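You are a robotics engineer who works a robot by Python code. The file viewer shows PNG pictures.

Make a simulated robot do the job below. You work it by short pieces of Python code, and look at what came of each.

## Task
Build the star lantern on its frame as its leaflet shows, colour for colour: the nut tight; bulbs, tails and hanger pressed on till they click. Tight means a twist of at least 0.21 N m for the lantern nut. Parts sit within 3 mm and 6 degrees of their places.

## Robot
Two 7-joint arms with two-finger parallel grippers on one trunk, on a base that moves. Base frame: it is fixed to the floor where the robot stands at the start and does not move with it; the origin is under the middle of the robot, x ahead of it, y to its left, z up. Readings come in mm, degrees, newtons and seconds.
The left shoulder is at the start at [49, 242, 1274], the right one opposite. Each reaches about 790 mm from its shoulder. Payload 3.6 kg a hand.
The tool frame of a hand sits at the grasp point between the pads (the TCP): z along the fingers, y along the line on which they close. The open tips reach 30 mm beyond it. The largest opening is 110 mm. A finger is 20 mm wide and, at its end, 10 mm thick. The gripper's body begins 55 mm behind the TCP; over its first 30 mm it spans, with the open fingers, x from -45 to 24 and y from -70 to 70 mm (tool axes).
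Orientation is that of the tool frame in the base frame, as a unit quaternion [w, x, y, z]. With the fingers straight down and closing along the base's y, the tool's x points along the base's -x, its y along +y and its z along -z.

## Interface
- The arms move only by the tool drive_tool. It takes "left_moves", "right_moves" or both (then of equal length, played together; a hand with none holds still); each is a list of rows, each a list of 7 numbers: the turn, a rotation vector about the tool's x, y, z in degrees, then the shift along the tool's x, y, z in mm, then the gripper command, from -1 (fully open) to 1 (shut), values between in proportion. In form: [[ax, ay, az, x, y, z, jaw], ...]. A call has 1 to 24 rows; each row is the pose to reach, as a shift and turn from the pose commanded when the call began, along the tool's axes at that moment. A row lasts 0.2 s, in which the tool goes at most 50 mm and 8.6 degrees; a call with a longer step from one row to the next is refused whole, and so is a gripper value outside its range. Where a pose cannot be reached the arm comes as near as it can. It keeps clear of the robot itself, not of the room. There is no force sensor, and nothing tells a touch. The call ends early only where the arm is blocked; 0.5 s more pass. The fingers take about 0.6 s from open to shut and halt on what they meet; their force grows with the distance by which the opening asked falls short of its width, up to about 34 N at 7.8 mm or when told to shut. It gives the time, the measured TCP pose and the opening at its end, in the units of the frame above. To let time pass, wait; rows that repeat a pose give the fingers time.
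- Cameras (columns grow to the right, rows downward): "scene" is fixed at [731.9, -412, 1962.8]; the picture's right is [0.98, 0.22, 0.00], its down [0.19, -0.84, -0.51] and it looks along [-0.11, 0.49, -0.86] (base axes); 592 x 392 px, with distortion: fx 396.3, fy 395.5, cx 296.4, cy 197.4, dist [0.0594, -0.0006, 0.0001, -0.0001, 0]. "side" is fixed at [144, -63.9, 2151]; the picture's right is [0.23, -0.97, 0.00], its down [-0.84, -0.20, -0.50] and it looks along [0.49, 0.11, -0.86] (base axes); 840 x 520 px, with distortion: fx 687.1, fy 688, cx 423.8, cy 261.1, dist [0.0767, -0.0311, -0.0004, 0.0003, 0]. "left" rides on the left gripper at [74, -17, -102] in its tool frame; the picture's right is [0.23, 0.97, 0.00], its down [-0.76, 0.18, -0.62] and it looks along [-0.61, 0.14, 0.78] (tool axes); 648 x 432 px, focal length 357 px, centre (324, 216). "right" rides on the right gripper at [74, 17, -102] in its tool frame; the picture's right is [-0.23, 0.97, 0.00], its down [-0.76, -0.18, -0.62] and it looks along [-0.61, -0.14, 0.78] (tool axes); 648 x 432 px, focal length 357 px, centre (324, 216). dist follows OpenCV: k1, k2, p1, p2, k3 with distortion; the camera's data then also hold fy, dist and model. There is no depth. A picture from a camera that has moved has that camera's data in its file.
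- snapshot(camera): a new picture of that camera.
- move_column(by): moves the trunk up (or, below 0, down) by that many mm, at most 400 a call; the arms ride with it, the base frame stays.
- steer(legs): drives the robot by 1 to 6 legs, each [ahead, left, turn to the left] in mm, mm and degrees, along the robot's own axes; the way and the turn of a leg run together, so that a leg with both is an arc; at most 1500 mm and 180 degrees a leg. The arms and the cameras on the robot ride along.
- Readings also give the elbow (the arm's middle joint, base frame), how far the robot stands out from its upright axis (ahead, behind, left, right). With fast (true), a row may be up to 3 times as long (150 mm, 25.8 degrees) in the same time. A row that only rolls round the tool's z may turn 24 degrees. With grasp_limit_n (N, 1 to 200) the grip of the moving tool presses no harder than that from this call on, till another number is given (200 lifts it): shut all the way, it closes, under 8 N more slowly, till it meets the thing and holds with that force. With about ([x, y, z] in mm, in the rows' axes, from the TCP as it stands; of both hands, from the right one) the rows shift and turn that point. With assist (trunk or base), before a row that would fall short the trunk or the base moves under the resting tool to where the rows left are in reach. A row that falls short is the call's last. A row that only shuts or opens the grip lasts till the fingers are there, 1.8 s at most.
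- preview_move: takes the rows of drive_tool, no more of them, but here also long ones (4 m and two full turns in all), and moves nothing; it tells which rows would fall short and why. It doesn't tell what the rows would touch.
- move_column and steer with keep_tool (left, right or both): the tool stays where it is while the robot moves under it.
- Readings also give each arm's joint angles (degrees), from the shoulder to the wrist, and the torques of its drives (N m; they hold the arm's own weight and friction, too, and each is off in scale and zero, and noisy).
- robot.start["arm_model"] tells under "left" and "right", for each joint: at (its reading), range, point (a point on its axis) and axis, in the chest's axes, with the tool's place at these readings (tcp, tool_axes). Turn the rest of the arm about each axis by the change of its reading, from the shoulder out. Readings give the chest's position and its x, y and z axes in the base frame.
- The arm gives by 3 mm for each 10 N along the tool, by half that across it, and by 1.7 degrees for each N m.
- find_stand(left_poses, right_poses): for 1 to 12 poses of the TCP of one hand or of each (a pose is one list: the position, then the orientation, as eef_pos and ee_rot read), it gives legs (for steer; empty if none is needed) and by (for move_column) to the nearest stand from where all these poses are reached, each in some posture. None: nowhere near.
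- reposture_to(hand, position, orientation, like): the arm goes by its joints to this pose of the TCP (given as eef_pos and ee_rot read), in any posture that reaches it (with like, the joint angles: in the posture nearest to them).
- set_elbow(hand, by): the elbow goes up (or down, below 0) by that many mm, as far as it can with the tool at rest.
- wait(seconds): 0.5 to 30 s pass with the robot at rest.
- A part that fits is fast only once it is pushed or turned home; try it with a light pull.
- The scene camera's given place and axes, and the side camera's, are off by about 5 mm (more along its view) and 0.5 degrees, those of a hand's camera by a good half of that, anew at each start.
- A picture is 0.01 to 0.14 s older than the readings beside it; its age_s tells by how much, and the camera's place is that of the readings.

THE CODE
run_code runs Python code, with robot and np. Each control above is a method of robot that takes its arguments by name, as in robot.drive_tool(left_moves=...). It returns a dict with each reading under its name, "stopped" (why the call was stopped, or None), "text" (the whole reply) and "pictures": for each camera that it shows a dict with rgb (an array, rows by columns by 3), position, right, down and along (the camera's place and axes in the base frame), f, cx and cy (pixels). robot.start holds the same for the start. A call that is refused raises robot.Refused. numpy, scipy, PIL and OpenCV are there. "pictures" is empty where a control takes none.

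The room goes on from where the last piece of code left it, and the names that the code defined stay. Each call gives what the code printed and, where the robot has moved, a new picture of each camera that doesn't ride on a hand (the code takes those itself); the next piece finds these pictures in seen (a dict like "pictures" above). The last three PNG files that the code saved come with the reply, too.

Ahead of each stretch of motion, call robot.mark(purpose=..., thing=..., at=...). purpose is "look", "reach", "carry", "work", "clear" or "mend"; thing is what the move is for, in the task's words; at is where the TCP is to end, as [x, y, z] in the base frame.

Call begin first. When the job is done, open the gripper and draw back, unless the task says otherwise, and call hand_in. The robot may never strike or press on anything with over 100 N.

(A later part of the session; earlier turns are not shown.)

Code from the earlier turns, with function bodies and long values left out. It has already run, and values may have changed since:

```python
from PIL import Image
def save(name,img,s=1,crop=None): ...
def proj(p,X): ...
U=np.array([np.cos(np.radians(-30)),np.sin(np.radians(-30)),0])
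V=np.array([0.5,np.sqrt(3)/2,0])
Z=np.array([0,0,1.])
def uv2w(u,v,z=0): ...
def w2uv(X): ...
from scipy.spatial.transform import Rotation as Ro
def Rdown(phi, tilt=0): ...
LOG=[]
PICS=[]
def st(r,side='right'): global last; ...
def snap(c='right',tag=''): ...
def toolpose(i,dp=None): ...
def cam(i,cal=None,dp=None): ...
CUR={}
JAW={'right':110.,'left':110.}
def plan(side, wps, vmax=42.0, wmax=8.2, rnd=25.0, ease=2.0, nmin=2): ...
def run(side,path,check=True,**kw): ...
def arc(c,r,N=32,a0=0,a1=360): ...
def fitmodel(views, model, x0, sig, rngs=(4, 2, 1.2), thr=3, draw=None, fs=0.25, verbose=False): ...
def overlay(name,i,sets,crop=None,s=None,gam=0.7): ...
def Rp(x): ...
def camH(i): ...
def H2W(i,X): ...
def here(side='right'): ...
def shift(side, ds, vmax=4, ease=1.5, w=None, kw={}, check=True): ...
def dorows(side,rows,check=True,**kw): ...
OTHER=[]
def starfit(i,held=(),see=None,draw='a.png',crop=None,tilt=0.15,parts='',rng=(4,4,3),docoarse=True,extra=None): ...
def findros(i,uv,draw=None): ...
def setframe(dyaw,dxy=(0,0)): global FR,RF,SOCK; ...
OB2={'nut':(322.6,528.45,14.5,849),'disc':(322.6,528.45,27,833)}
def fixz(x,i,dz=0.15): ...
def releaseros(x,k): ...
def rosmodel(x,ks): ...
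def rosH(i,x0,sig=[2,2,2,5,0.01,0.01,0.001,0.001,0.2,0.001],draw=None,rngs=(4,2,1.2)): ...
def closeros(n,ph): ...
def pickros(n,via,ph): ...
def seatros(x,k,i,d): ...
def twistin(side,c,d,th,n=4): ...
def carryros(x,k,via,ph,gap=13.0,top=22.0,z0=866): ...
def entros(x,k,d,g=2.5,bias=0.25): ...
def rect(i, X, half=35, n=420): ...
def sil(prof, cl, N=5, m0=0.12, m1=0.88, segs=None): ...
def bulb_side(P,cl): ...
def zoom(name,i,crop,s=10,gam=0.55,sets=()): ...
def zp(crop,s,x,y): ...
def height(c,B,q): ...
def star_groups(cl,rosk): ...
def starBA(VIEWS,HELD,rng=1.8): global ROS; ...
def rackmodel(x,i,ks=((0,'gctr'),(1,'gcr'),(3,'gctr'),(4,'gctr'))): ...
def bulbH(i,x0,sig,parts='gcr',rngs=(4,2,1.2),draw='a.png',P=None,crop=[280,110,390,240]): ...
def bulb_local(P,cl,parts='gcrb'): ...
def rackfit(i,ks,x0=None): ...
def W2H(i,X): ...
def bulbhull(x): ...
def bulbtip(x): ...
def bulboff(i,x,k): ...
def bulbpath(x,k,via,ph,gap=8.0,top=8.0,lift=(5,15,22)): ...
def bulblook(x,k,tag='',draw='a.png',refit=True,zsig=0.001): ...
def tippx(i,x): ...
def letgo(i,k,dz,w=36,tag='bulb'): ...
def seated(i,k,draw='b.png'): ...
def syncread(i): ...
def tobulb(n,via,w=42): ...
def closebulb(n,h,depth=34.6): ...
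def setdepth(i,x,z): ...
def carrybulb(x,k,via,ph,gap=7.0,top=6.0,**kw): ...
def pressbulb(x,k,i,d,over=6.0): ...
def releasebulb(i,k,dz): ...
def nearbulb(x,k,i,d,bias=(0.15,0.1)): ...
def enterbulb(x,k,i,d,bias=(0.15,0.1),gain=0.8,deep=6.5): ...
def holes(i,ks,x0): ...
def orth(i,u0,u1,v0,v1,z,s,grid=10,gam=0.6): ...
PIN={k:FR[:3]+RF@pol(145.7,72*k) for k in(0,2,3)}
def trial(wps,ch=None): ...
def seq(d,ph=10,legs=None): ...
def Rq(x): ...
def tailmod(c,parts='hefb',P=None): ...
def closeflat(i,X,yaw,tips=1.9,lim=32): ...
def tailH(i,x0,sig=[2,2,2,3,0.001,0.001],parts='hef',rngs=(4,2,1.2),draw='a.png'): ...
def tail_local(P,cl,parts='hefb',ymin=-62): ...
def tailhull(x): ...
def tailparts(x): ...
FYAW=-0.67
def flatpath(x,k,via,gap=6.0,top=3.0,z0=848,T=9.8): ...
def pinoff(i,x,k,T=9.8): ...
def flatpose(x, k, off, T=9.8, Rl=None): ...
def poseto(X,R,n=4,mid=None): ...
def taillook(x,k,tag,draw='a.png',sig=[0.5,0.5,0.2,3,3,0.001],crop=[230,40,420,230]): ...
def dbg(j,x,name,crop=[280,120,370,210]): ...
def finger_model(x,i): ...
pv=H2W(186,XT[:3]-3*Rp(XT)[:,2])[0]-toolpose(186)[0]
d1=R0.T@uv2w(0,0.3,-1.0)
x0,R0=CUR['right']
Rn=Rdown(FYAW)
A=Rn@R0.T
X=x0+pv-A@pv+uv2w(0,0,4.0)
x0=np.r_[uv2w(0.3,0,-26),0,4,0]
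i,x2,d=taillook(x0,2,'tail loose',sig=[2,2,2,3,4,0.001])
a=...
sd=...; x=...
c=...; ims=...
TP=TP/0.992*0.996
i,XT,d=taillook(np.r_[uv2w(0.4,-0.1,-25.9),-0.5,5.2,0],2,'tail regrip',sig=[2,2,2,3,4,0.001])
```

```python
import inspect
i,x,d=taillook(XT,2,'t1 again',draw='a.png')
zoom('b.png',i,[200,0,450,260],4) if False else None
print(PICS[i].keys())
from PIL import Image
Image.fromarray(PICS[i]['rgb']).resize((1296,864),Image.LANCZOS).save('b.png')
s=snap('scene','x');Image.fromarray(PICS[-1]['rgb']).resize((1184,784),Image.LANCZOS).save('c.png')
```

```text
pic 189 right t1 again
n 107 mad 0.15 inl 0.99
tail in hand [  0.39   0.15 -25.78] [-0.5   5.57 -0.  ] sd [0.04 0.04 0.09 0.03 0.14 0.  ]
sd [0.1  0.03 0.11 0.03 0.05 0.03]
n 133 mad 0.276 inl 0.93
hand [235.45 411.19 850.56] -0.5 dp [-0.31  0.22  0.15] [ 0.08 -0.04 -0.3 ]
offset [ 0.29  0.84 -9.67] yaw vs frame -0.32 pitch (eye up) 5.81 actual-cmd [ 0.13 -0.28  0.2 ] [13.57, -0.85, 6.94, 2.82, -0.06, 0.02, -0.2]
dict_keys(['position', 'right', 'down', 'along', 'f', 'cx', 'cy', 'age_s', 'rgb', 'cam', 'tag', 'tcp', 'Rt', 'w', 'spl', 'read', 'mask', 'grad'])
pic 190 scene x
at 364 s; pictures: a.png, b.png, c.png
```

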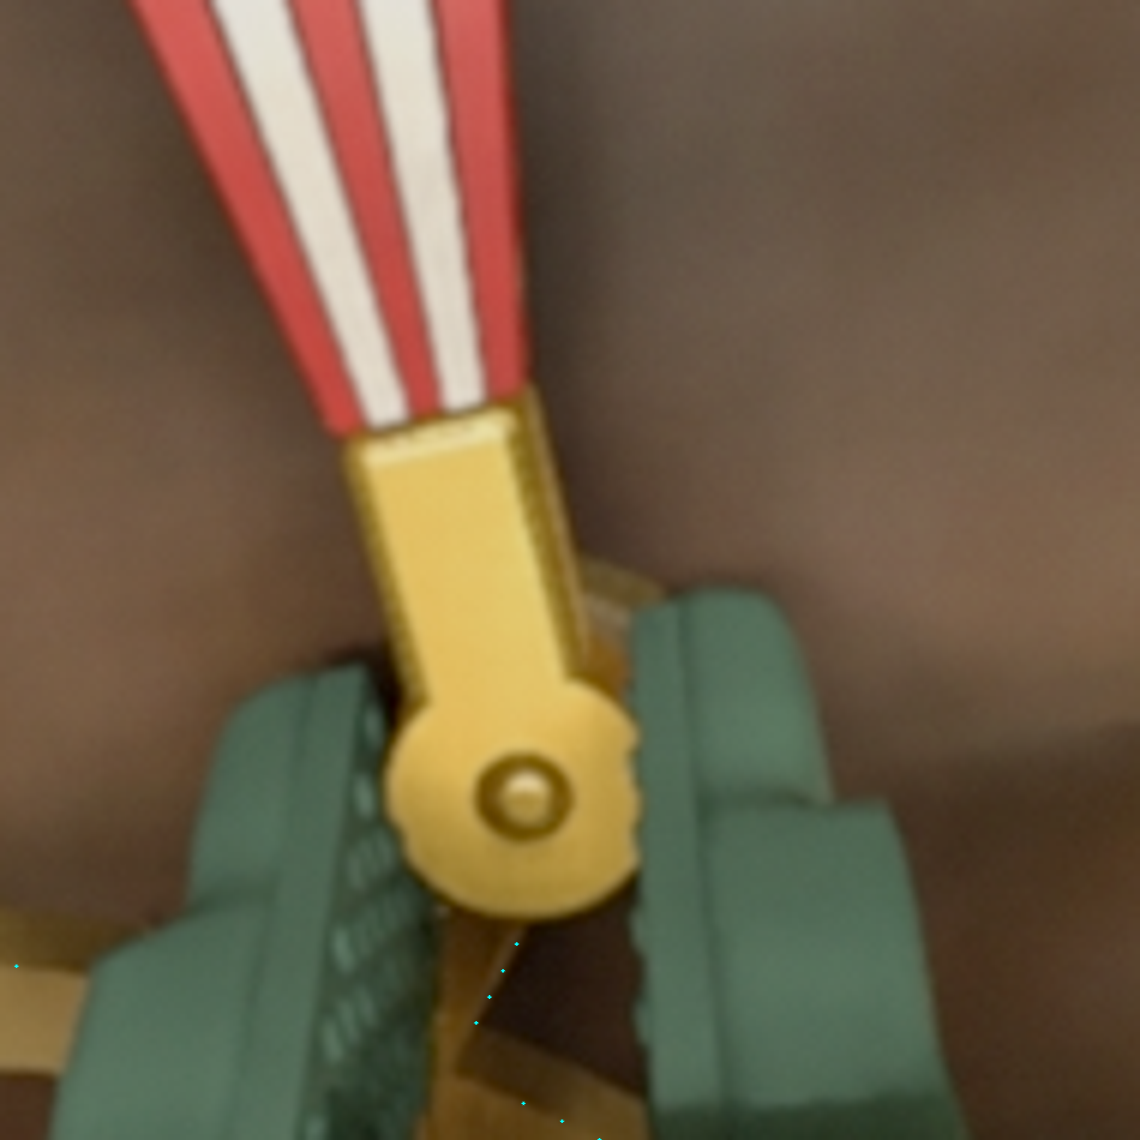

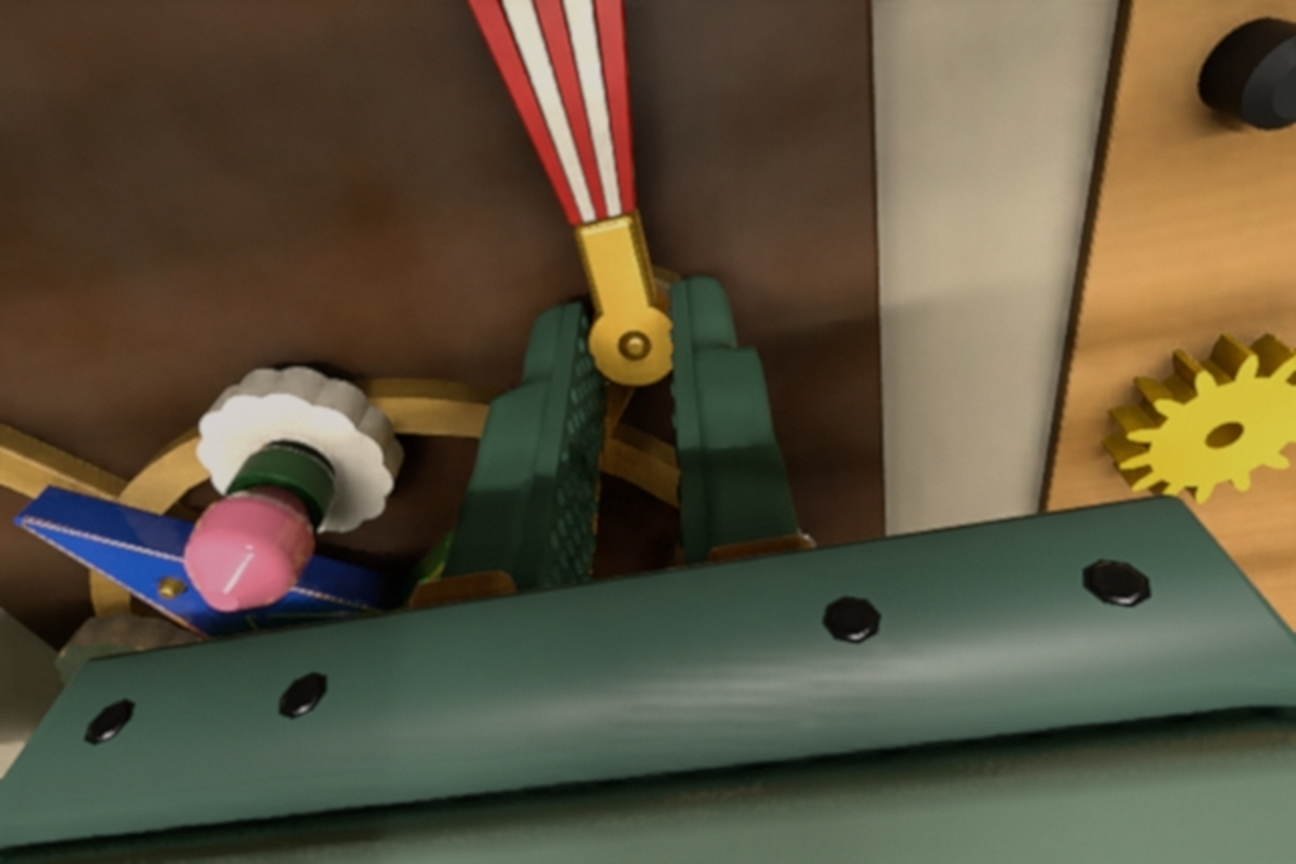

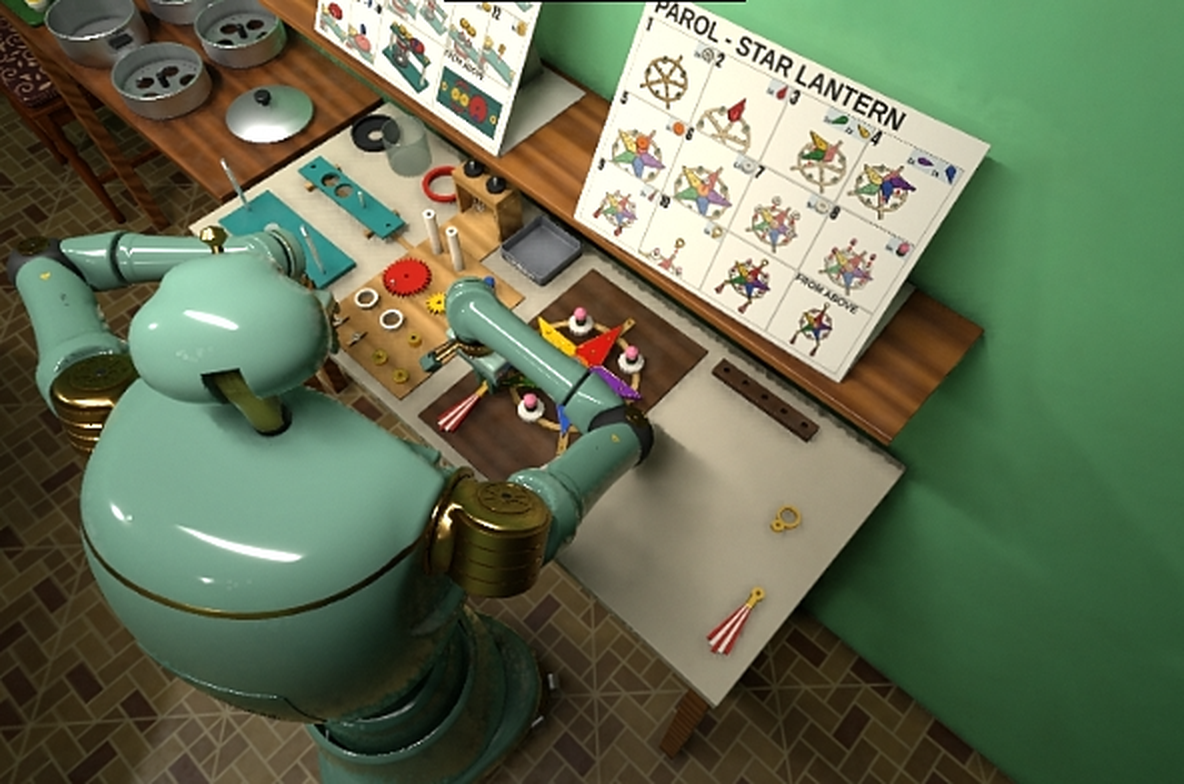

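```python
XT=x.copy();i=189
xx,R=toolpose(i);err=xx-CUR['right'][0];Rerr=R@CUR['right'][1].T
print(np.degrees(w2uv(Ro.from_matrix(Rerr).as_rotvec())).round(2))
X1,R1=flatpose(XT,2,(0,0.3,-8.0));X2,R2=flatpose(XT,2,(0,0,2.0))
R1=Rerr.T@R1
print(w2uv(X1).round(2),w2uv(X2).round(2))
robot.mark(purpose='mend',thing='tail',at=X2.tolist())
p1=poseto(X1-err,R1,3)
ph=p1[-1][3]
p2=[(X1-err+(X2-X1)*f,R1,JAW['right'],ph) for f in(0.35,0.8,1.0)]
r=run('right',p1+p2)
i,x,d=taillook(XT,2,'t1 lifted, level',sig=[0.5,0.5,0.3,3,3,0.001])
```

```text
[ 0.23 -0.05  0.17]
[235.2  414.24 852.17] [235.2  413.94 862.17]
right t 366.0 stop None tcp [235.3 413.8 862. ] phi -0.04 zax [ 0.07 -5.59] w 16.7 q [65.0, 16.6, -66.1, 100.0, 113.0, -133.5, 145.1] elb [520. 428. 986.]
pic 191 right t1 lifted, level
n 107 mad 0.142 inl 1.0
tail in hand [  0.38   0.05 -25.7 ] [-0.52  5.36 -0.  ] sd [0.04 0.04 0.1  0.03 0.14 0.  ]
sd [0.06 0.02 0.06 0.01 0.03 0.02]
n 196 mad 0.151 inl 0.95
hand [235.21 415.02 862.09] -0.25 dp [ 0.04  0.71 -0.03] [-0.04 -0.14 -0.16]
offset [0.11 0.91 2.01] yaw vs frame -0.07 pitch (eye up) -0.29 actual-cmd [0.14 0.8  0.11] [14.76, -0.73, 7.12, 2.93, 0.02, 0.02, -0.16]
at 366 s; pictures: scene, side, a.png
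```

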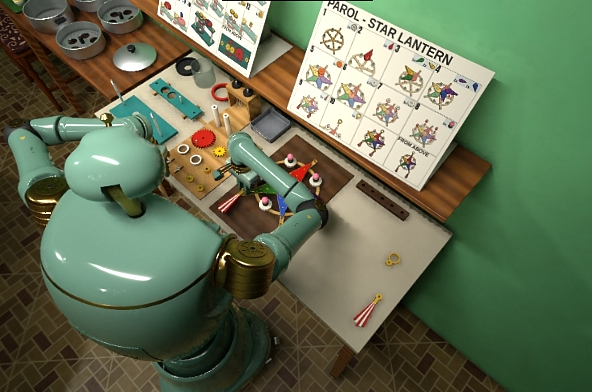

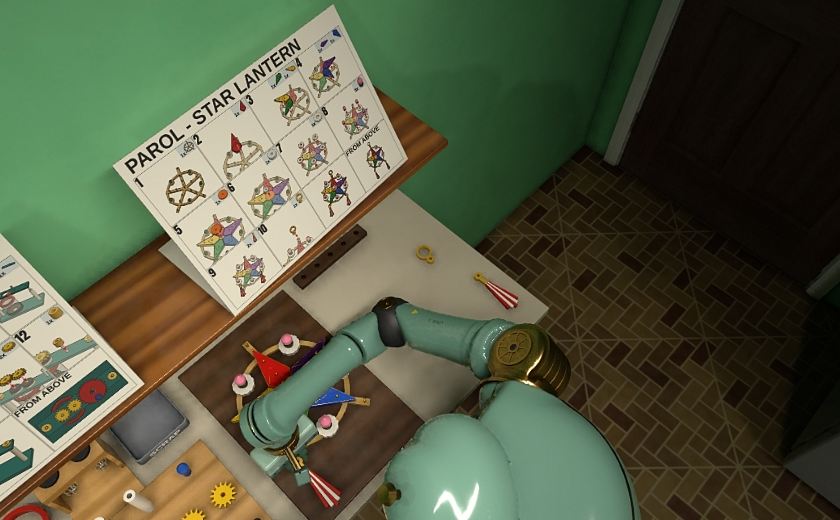

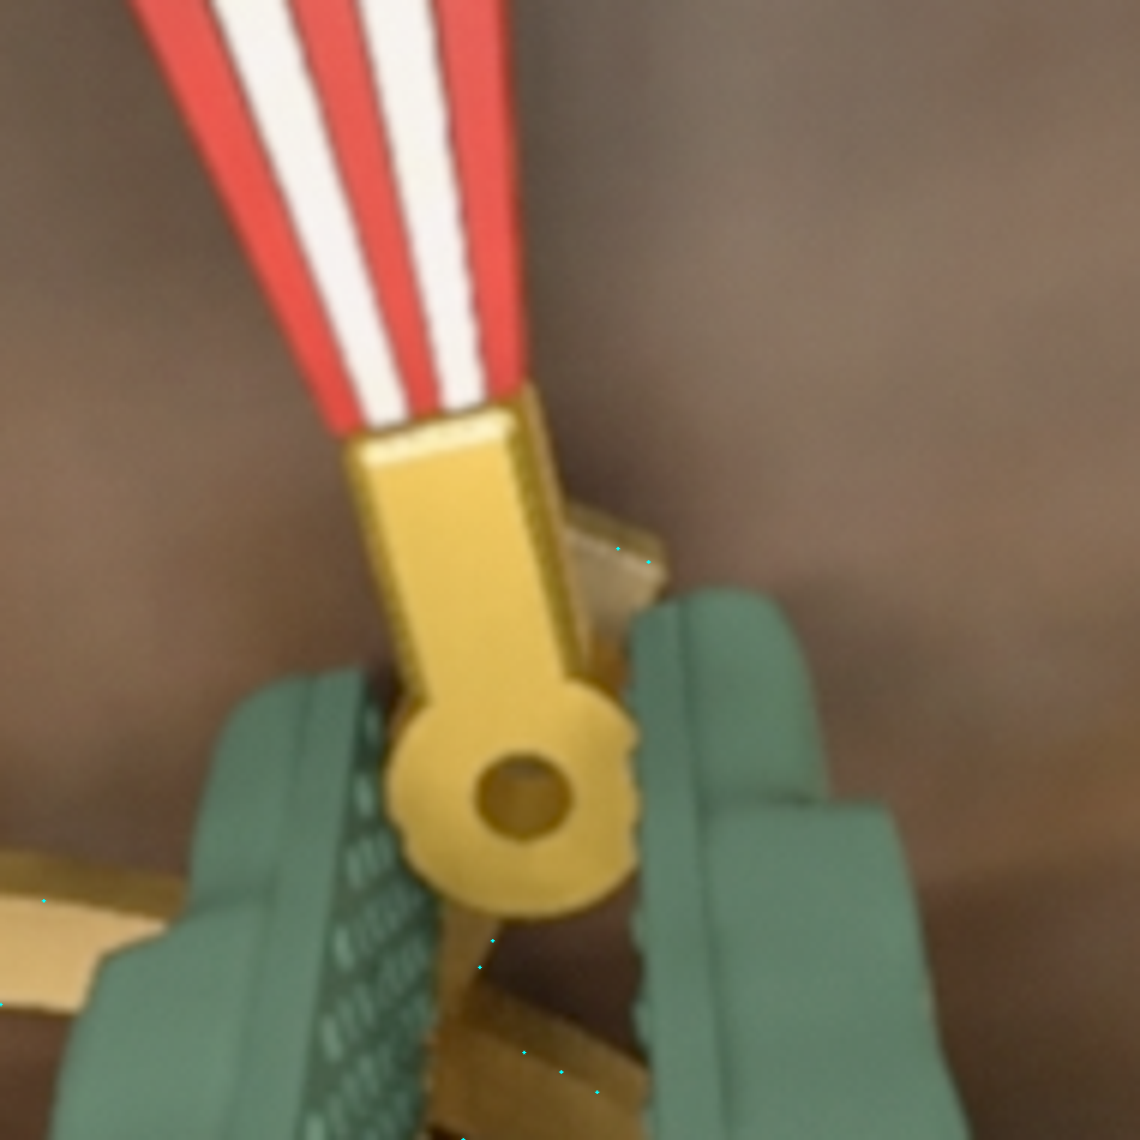

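```python
XT=x.copy()
robot.mark(purpose='work',thing='tail',at=uv2w(*(here()+[-0.1,-0.7,-13.7])).tolist())
r=shift('right',[[-0.1,-0.7,-2.0],[-0.1,-0.7,-13.7-6.5]],vmax=4)
i,x,d=taillook(XT,2,'t1 pressed',sig=[0.5,0.5,0.6,3,3,0.001]);print('gap',round(d[2]+11.7,2))
```

```text
right t 367.5 stop None tcp [235.9 414.2 847.9] phi -0.04 zax [-0.07 -5.38] w 16.7 q [62.1, 16.0, -64.9, 99.1, 109.9, -133.8, 143.5] elb [520. 421. 975.]
pic 192 right t1 pressed
n 107 mad 0.146 inl 0.98
tail in hand [  0.37  -0.01 -25.54] [-0.5   5.54 -0.  ] sd [0.05 0.05 0.12 0.04 0.15 0.  ]
sd [0.07 0.02 0.1  0.02 0.05 0.03]
n 130 mad 0.161 inl 0.94
hand [235.43 414.49 847.84] -0.37 dp [-0.96 -0.    0.21] [ 0.03 -0.11 -0.29]
offset [  0.26   0.52 -12.09] yaw vs frame -0.18 pitch (eye up) 0.16 actual-cmd [0.46 0.96 6.06] [8.59, -0.67, 3.5, 1.38, -0.11, 0.58, -0.25]
gap -0.39
at 368 s; pictures: scene, side, a.png
```

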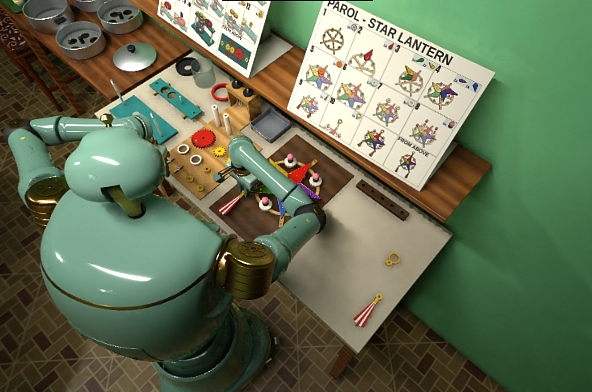

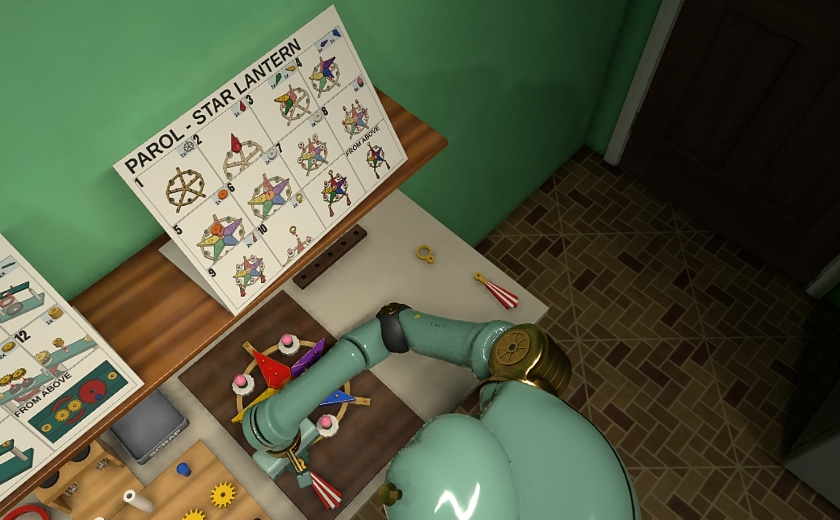

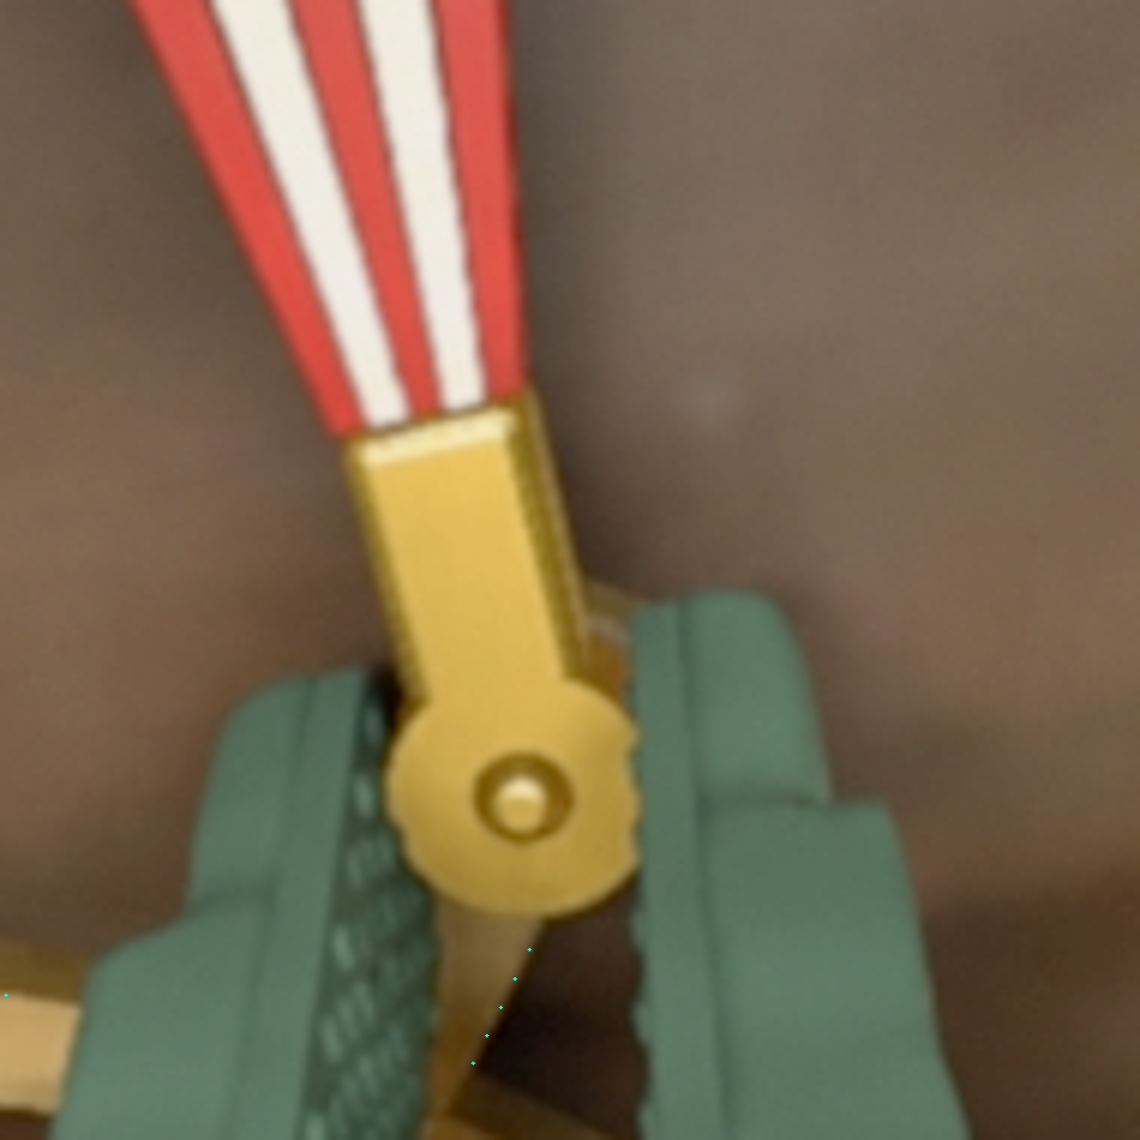

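```python
XTp=x.copy()
robot.mark(purpose='work',thing='tail',at=uv2w(*(here()+[0,0,9])).tolist())
r=shift('right',[[0,0,9.2]],vmax=4)
i,x,d=taillook(XT,2,'t1 pulled',sig=[0.5,0.5,0.6,3,3,0.001]);print('gap',round(d[2]+11.7,2))
```

```text
right t 368.7 stop None tcp [236.1 415.3 849.8] phi -0.04 zax [-0.08 -5.64] w 16.7 q [62.6, 16.3, -65.1, 99.6, 110.5, -133.5, 143.9] elb [518. 425. 976.]
pic 193 right t1 pulled
n 107 mad 0.147 inl 0.97
tail in hand [  0.36  -0.02 -25.49] [-0.51  5.42 -0.  ] sd [0.05 0.05 0.12 0.04 0.15 0.  ]
sd [0.08 0.02 0.11 0.02 0.06 0.03]
n 133 mad 0.163 inl 0.94
hand [235.39 414.4  847.79] -0.39 dp [-0.53 -0.24 -1.92] [ 0.48 -0.3  -0.27]
offset [  0.29   0.55 -12.09] yaw vs frame -0.21 pitch (eye up) 0.28 actual-cmd [ 0.41  0.87 -3.18] [14.38, -2.15, 7.51, 4.36, 0.5, 0.6, -0.16]
gap -0.39
at 369 s; pictures: scene, side, a.png
```

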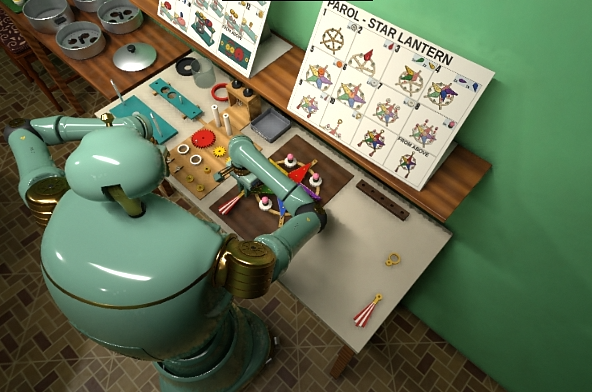

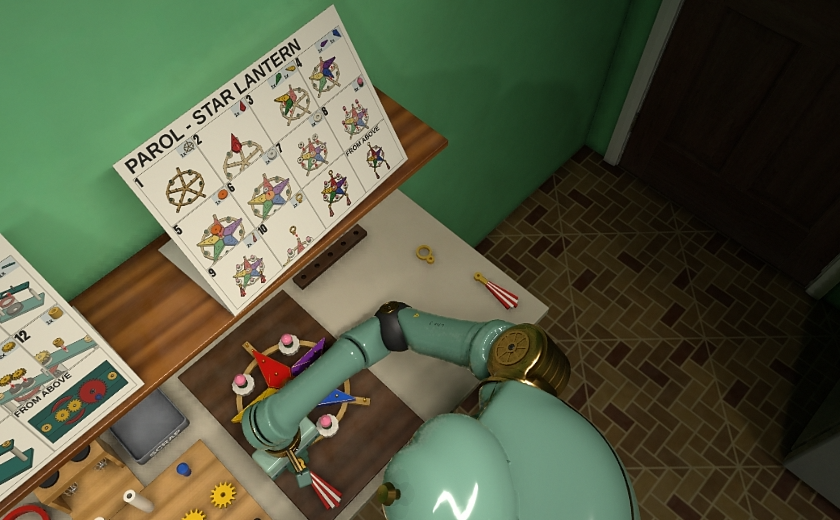

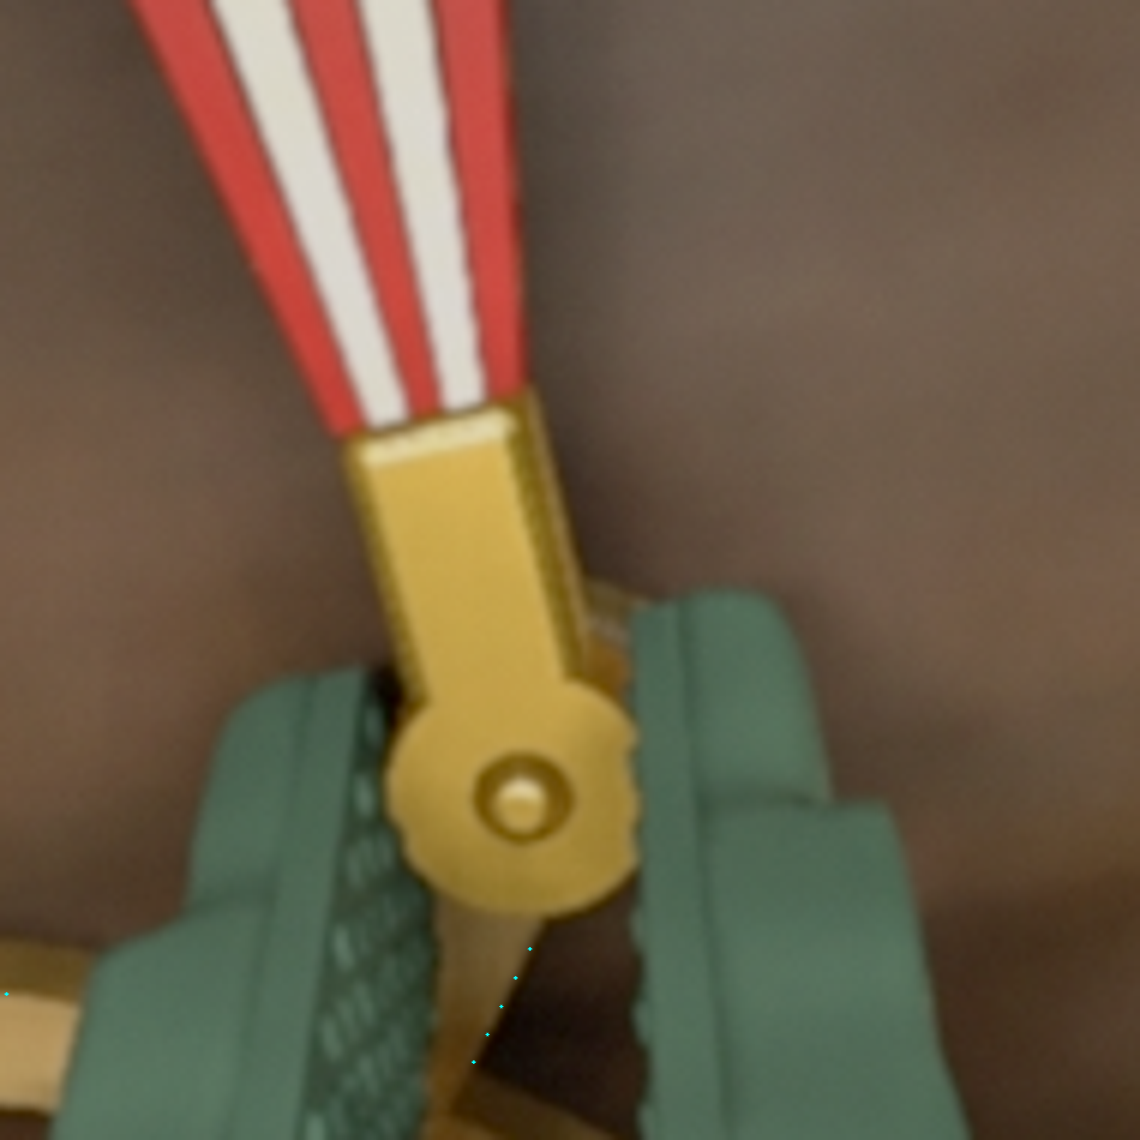

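```python
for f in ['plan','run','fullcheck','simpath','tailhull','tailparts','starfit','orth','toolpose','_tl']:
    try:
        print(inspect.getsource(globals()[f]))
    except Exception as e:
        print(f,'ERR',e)
print(len(OTHER),[np.array(o).shape for o in OTHER]);print(type(OB2),OB2 if len(str(OB2))<3000 else len(OB2))
print([(k,p['cam'],p['tag']) for k,p in enumerate(PICS) if k>168])
```

```text
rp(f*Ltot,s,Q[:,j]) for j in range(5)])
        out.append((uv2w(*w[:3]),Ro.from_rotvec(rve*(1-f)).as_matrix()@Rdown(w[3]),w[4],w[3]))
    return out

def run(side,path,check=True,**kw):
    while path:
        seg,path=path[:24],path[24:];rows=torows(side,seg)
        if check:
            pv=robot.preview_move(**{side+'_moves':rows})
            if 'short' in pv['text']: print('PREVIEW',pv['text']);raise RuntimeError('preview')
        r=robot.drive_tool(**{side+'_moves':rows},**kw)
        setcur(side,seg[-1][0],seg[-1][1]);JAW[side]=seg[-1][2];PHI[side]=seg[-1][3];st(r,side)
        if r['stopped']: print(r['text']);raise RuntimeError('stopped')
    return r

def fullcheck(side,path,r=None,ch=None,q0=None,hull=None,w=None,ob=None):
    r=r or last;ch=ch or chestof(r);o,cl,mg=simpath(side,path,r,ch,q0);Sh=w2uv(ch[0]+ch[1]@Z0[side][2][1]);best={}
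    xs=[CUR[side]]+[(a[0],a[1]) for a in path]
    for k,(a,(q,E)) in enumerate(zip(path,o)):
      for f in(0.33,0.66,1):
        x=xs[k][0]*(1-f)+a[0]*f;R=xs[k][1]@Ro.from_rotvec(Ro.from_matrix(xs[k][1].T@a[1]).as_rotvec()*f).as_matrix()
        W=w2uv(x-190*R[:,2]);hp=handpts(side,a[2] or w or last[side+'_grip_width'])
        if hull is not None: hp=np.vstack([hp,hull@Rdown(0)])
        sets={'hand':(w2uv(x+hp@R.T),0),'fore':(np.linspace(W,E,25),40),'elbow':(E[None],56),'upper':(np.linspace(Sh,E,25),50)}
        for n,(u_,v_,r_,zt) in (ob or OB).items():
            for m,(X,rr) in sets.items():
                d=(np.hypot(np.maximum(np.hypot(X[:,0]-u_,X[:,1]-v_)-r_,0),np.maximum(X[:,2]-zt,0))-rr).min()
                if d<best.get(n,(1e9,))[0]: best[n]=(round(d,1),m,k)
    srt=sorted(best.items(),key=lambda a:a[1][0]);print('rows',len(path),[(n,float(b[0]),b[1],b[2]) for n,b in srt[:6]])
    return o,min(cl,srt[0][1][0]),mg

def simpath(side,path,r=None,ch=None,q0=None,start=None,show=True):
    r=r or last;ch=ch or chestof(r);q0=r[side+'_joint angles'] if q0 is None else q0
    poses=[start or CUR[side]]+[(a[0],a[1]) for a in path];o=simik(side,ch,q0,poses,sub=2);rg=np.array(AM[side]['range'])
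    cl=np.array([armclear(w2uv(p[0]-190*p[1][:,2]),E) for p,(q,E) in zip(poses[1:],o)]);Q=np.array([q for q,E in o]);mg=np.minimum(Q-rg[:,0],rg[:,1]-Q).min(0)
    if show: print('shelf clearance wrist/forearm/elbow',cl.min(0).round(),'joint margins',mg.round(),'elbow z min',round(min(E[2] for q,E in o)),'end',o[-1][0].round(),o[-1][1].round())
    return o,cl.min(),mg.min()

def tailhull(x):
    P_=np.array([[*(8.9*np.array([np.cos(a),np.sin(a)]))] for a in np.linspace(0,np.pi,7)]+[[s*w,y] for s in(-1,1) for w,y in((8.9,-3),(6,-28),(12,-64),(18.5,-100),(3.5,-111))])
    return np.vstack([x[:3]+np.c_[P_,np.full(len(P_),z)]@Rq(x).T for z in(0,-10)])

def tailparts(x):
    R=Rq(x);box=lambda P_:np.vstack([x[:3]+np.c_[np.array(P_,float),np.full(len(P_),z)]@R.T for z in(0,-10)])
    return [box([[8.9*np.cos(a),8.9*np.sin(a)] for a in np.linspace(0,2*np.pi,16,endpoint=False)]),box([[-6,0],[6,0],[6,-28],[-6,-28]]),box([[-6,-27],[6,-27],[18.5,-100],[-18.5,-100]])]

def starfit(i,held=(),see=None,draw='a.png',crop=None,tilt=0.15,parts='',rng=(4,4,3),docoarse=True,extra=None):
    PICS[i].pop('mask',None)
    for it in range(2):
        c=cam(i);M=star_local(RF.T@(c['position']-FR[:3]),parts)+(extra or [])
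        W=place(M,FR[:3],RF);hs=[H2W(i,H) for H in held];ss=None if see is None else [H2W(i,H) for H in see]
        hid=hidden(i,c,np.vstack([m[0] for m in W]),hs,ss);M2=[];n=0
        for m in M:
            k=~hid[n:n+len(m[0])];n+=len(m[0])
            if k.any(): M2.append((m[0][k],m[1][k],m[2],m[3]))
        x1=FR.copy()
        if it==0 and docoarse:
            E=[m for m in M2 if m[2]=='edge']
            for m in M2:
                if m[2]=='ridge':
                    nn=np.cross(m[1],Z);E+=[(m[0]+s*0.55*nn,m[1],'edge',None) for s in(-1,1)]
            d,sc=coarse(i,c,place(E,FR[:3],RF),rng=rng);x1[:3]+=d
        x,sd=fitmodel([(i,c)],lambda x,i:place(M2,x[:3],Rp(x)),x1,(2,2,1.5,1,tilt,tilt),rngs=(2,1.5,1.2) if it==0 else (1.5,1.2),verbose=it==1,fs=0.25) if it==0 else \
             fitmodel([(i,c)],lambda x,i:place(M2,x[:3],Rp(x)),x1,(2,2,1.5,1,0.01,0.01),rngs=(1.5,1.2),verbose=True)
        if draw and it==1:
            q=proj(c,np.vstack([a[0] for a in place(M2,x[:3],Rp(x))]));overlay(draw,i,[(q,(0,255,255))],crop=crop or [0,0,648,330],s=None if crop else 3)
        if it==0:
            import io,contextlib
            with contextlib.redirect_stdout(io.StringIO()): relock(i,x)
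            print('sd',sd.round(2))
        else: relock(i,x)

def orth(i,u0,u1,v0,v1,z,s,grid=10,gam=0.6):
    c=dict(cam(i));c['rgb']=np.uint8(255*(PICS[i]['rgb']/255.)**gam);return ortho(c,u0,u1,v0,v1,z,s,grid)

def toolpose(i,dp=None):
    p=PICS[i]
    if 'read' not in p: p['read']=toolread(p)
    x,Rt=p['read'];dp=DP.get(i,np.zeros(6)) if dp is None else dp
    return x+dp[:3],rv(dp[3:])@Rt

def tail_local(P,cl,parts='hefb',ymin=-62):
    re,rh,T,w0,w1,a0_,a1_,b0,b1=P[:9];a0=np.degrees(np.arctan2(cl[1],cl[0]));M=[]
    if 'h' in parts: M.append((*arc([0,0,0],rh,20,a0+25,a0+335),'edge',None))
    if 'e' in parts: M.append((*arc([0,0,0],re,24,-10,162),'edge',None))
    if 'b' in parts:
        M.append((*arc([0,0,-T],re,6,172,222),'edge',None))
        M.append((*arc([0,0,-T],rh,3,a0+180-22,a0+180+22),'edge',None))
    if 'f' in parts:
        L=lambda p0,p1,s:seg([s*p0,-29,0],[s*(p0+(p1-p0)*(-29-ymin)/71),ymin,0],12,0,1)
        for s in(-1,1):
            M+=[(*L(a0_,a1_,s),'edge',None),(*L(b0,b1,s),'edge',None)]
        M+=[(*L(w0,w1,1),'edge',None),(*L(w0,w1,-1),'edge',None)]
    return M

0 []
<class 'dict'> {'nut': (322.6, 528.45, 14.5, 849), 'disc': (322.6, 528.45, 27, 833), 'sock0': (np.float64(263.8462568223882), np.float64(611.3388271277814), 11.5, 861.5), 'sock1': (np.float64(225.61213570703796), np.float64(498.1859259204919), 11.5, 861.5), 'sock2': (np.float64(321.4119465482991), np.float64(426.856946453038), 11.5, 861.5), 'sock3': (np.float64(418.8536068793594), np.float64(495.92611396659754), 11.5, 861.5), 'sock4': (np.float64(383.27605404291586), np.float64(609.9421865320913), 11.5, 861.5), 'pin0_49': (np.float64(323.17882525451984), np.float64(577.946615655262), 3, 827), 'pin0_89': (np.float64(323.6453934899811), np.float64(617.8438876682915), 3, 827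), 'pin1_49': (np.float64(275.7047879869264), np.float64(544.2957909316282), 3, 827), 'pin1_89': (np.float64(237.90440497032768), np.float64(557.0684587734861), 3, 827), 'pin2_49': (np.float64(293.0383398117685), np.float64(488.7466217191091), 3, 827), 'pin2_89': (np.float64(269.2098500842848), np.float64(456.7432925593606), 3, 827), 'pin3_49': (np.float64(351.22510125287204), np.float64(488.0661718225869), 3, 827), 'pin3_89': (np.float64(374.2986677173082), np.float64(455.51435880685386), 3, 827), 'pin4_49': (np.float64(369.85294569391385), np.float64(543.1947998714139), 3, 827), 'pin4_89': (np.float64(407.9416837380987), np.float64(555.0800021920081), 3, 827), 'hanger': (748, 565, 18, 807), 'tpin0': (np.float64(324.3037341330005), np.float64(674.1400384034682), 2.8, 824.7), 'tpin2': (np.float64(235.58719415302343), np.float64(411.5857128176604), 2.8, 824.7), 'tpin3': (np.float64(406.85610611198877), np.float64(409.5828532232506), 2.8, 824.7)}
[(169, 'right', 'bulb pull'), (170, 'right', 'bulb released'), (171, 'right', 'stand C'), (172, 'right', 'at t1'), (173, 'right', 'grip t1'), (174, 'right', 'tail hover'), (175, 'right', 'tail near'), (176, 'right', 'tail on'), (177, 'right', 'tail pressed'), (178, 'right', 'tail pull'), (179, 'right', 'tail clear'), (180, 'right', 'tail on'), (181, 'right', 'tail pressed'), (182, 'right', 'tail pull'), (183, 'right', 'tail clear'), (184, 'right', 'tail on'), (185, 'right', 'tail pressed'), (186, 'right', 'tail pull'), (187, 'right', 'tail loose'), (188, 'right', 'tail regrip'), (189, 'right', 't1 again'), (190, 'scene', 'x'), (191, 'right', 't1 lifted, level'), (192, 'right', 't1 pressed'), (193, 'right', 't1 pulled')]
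at 369 s; pictures: none, as the robot has not moved
```

```python
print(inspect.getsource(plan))
p=snap('side','t2');isd=len(PICS)-1
im=orth(isd,700,830,310,600,806.6,4,grid=10)
print(type(im))
(im if hasattr(im,'save') else Image.fromarray(im)).save('a.png')
save('b.png',PICS[172]['rgb'],2)
print(w2uv(toolpose(172)[0]),w2uv(toolpose(173)[0]),PICS[172]['w'])
```

```text
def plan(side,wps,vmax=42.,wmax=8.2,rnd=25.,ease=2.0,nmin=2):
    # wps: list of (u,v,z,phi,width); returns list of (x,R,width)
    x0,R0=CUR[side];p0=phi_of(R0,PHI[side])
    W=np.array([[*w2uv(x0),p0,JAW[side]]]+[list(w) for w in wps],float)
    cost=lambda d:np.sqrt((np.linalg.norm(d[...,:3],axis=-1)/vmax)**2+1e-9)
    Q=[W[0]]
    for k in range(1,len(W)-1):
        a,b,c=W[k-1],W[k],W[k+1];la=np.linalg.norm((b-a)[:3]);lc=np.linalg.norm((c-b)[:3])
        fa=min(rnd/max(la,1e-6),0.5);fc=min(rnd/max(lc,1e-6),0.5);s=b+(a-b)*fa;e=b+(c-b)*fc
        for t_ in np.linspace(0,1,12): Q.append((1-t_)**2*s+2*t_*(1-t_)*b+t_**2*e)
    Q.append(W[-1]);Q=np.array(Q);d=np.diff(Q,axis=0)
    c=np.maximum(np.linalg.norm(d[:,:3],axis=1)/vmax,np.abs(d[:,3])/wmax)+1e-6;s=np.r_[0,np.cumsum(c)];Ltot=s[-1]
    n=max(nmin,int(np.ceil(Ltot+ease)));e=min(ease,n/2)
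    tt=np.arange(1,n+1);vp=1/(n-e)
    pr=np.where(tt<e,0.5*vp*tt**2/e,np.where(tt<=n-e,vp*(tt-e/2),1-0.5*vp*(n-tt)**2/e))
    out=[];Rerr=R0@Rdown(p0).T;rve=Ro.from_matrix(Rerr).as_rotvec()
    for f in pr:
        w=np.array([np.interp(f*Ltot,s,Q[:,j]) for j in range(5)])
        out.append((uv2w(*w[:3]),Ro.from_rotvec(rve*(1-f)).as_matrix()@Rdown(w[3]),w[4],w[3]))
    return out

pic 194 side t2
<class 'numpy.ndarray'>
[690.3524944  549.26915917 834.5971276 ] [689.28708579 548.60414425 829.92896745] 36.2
at 369 s; pictures: a.png, b.png
```

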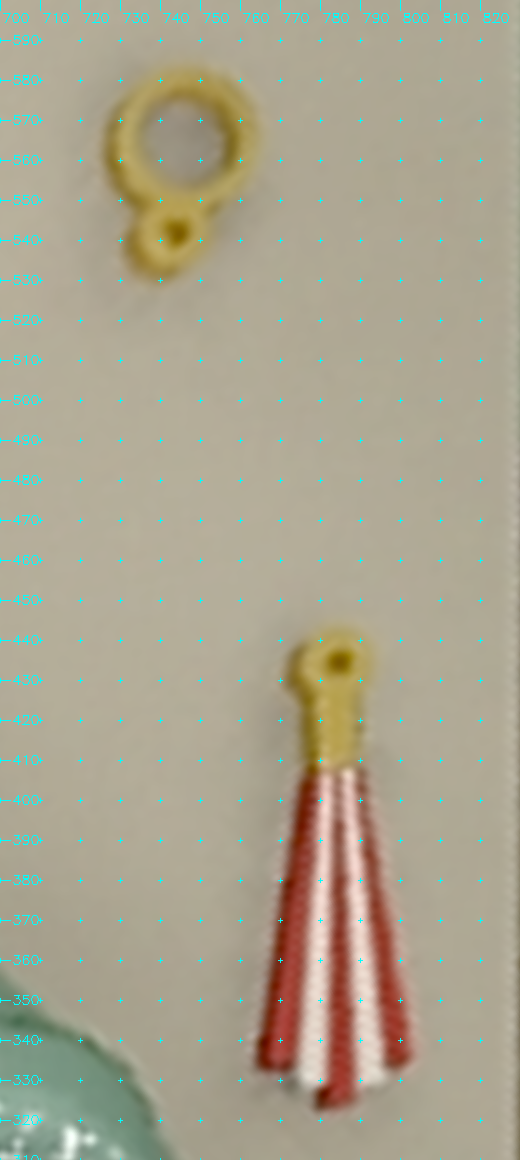

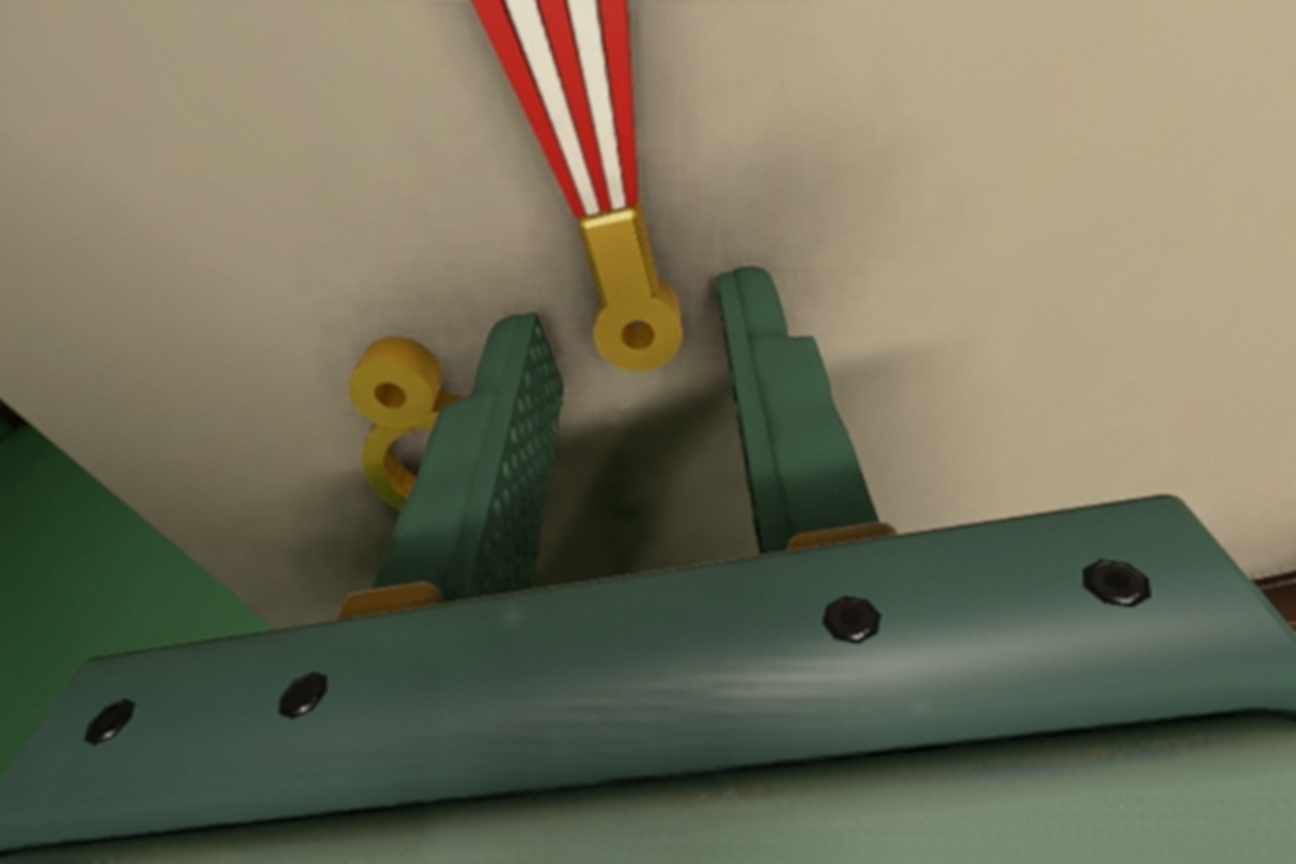

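```python
print(here().round(2),JAW['right'],last['right_grip_width'])
r=letgo(193,2,-3.0,w=26,tag='tail')
p=snap('right','t1 released');i=len(PICS)-1
x=tailH(i,XT,[1,1,1,3,3,0.001],parts='hefn',rngs=(3,2,1.2),draw=None)
starfit(i,tailparts(x),None,crop=[150,0,450,260],draw='a.png')
d=pinoff(i,x,2);xx,R=toolpose(i);Rw=R@Rdown(0).T@Rq(x);e=Rw[:,1]
print('offset',d.round(2),'yaw vs frame',round(np.degrees(np.arctan2(-e@U,e@V))-FYAW,2),'pitch',round(np.degrees(np.arcsin(e[2])),2),'actual-cmd',w2uv(xx-CUR['right'][0]).round(2))
```

```text
[234.97 413.52 850.97] 0.0 16.7
right t 369.6 stop None tcp [235.2 412.  849.7] phi -0.03 zax [-0.24 -5.68] w 25.9 q [62.3, 16.3, -65.0, 99.6, 110.0, -133.2, 143.5] elb [519. 420. 977.]
pic 195 right t1 released
n 117 mad 0.249 inl 0.93
tail in hand [ -0.07  -2.2  -20.78] [-0.47  5.8  -0.  ] sd [0.13 0.12 0.27 0.06 0.25 0.  ]
sd [0.06 0.02 0.1  0.02 0.05 0.02]
n 142 mad 0.159 inl 0.92
hand [235.09 413.27 848.52] -0.32 dp [-0.61  0.52 -0.58] [ 0.1  -0.03 -0.28]
offset [-0.69 -2.49 -6.45] yaw vs frame -0.14 pitch 0.22 actual-cmd [ 0.12 -0.25  0.54]
at 370 s; pictures: scene, side, a.png
```

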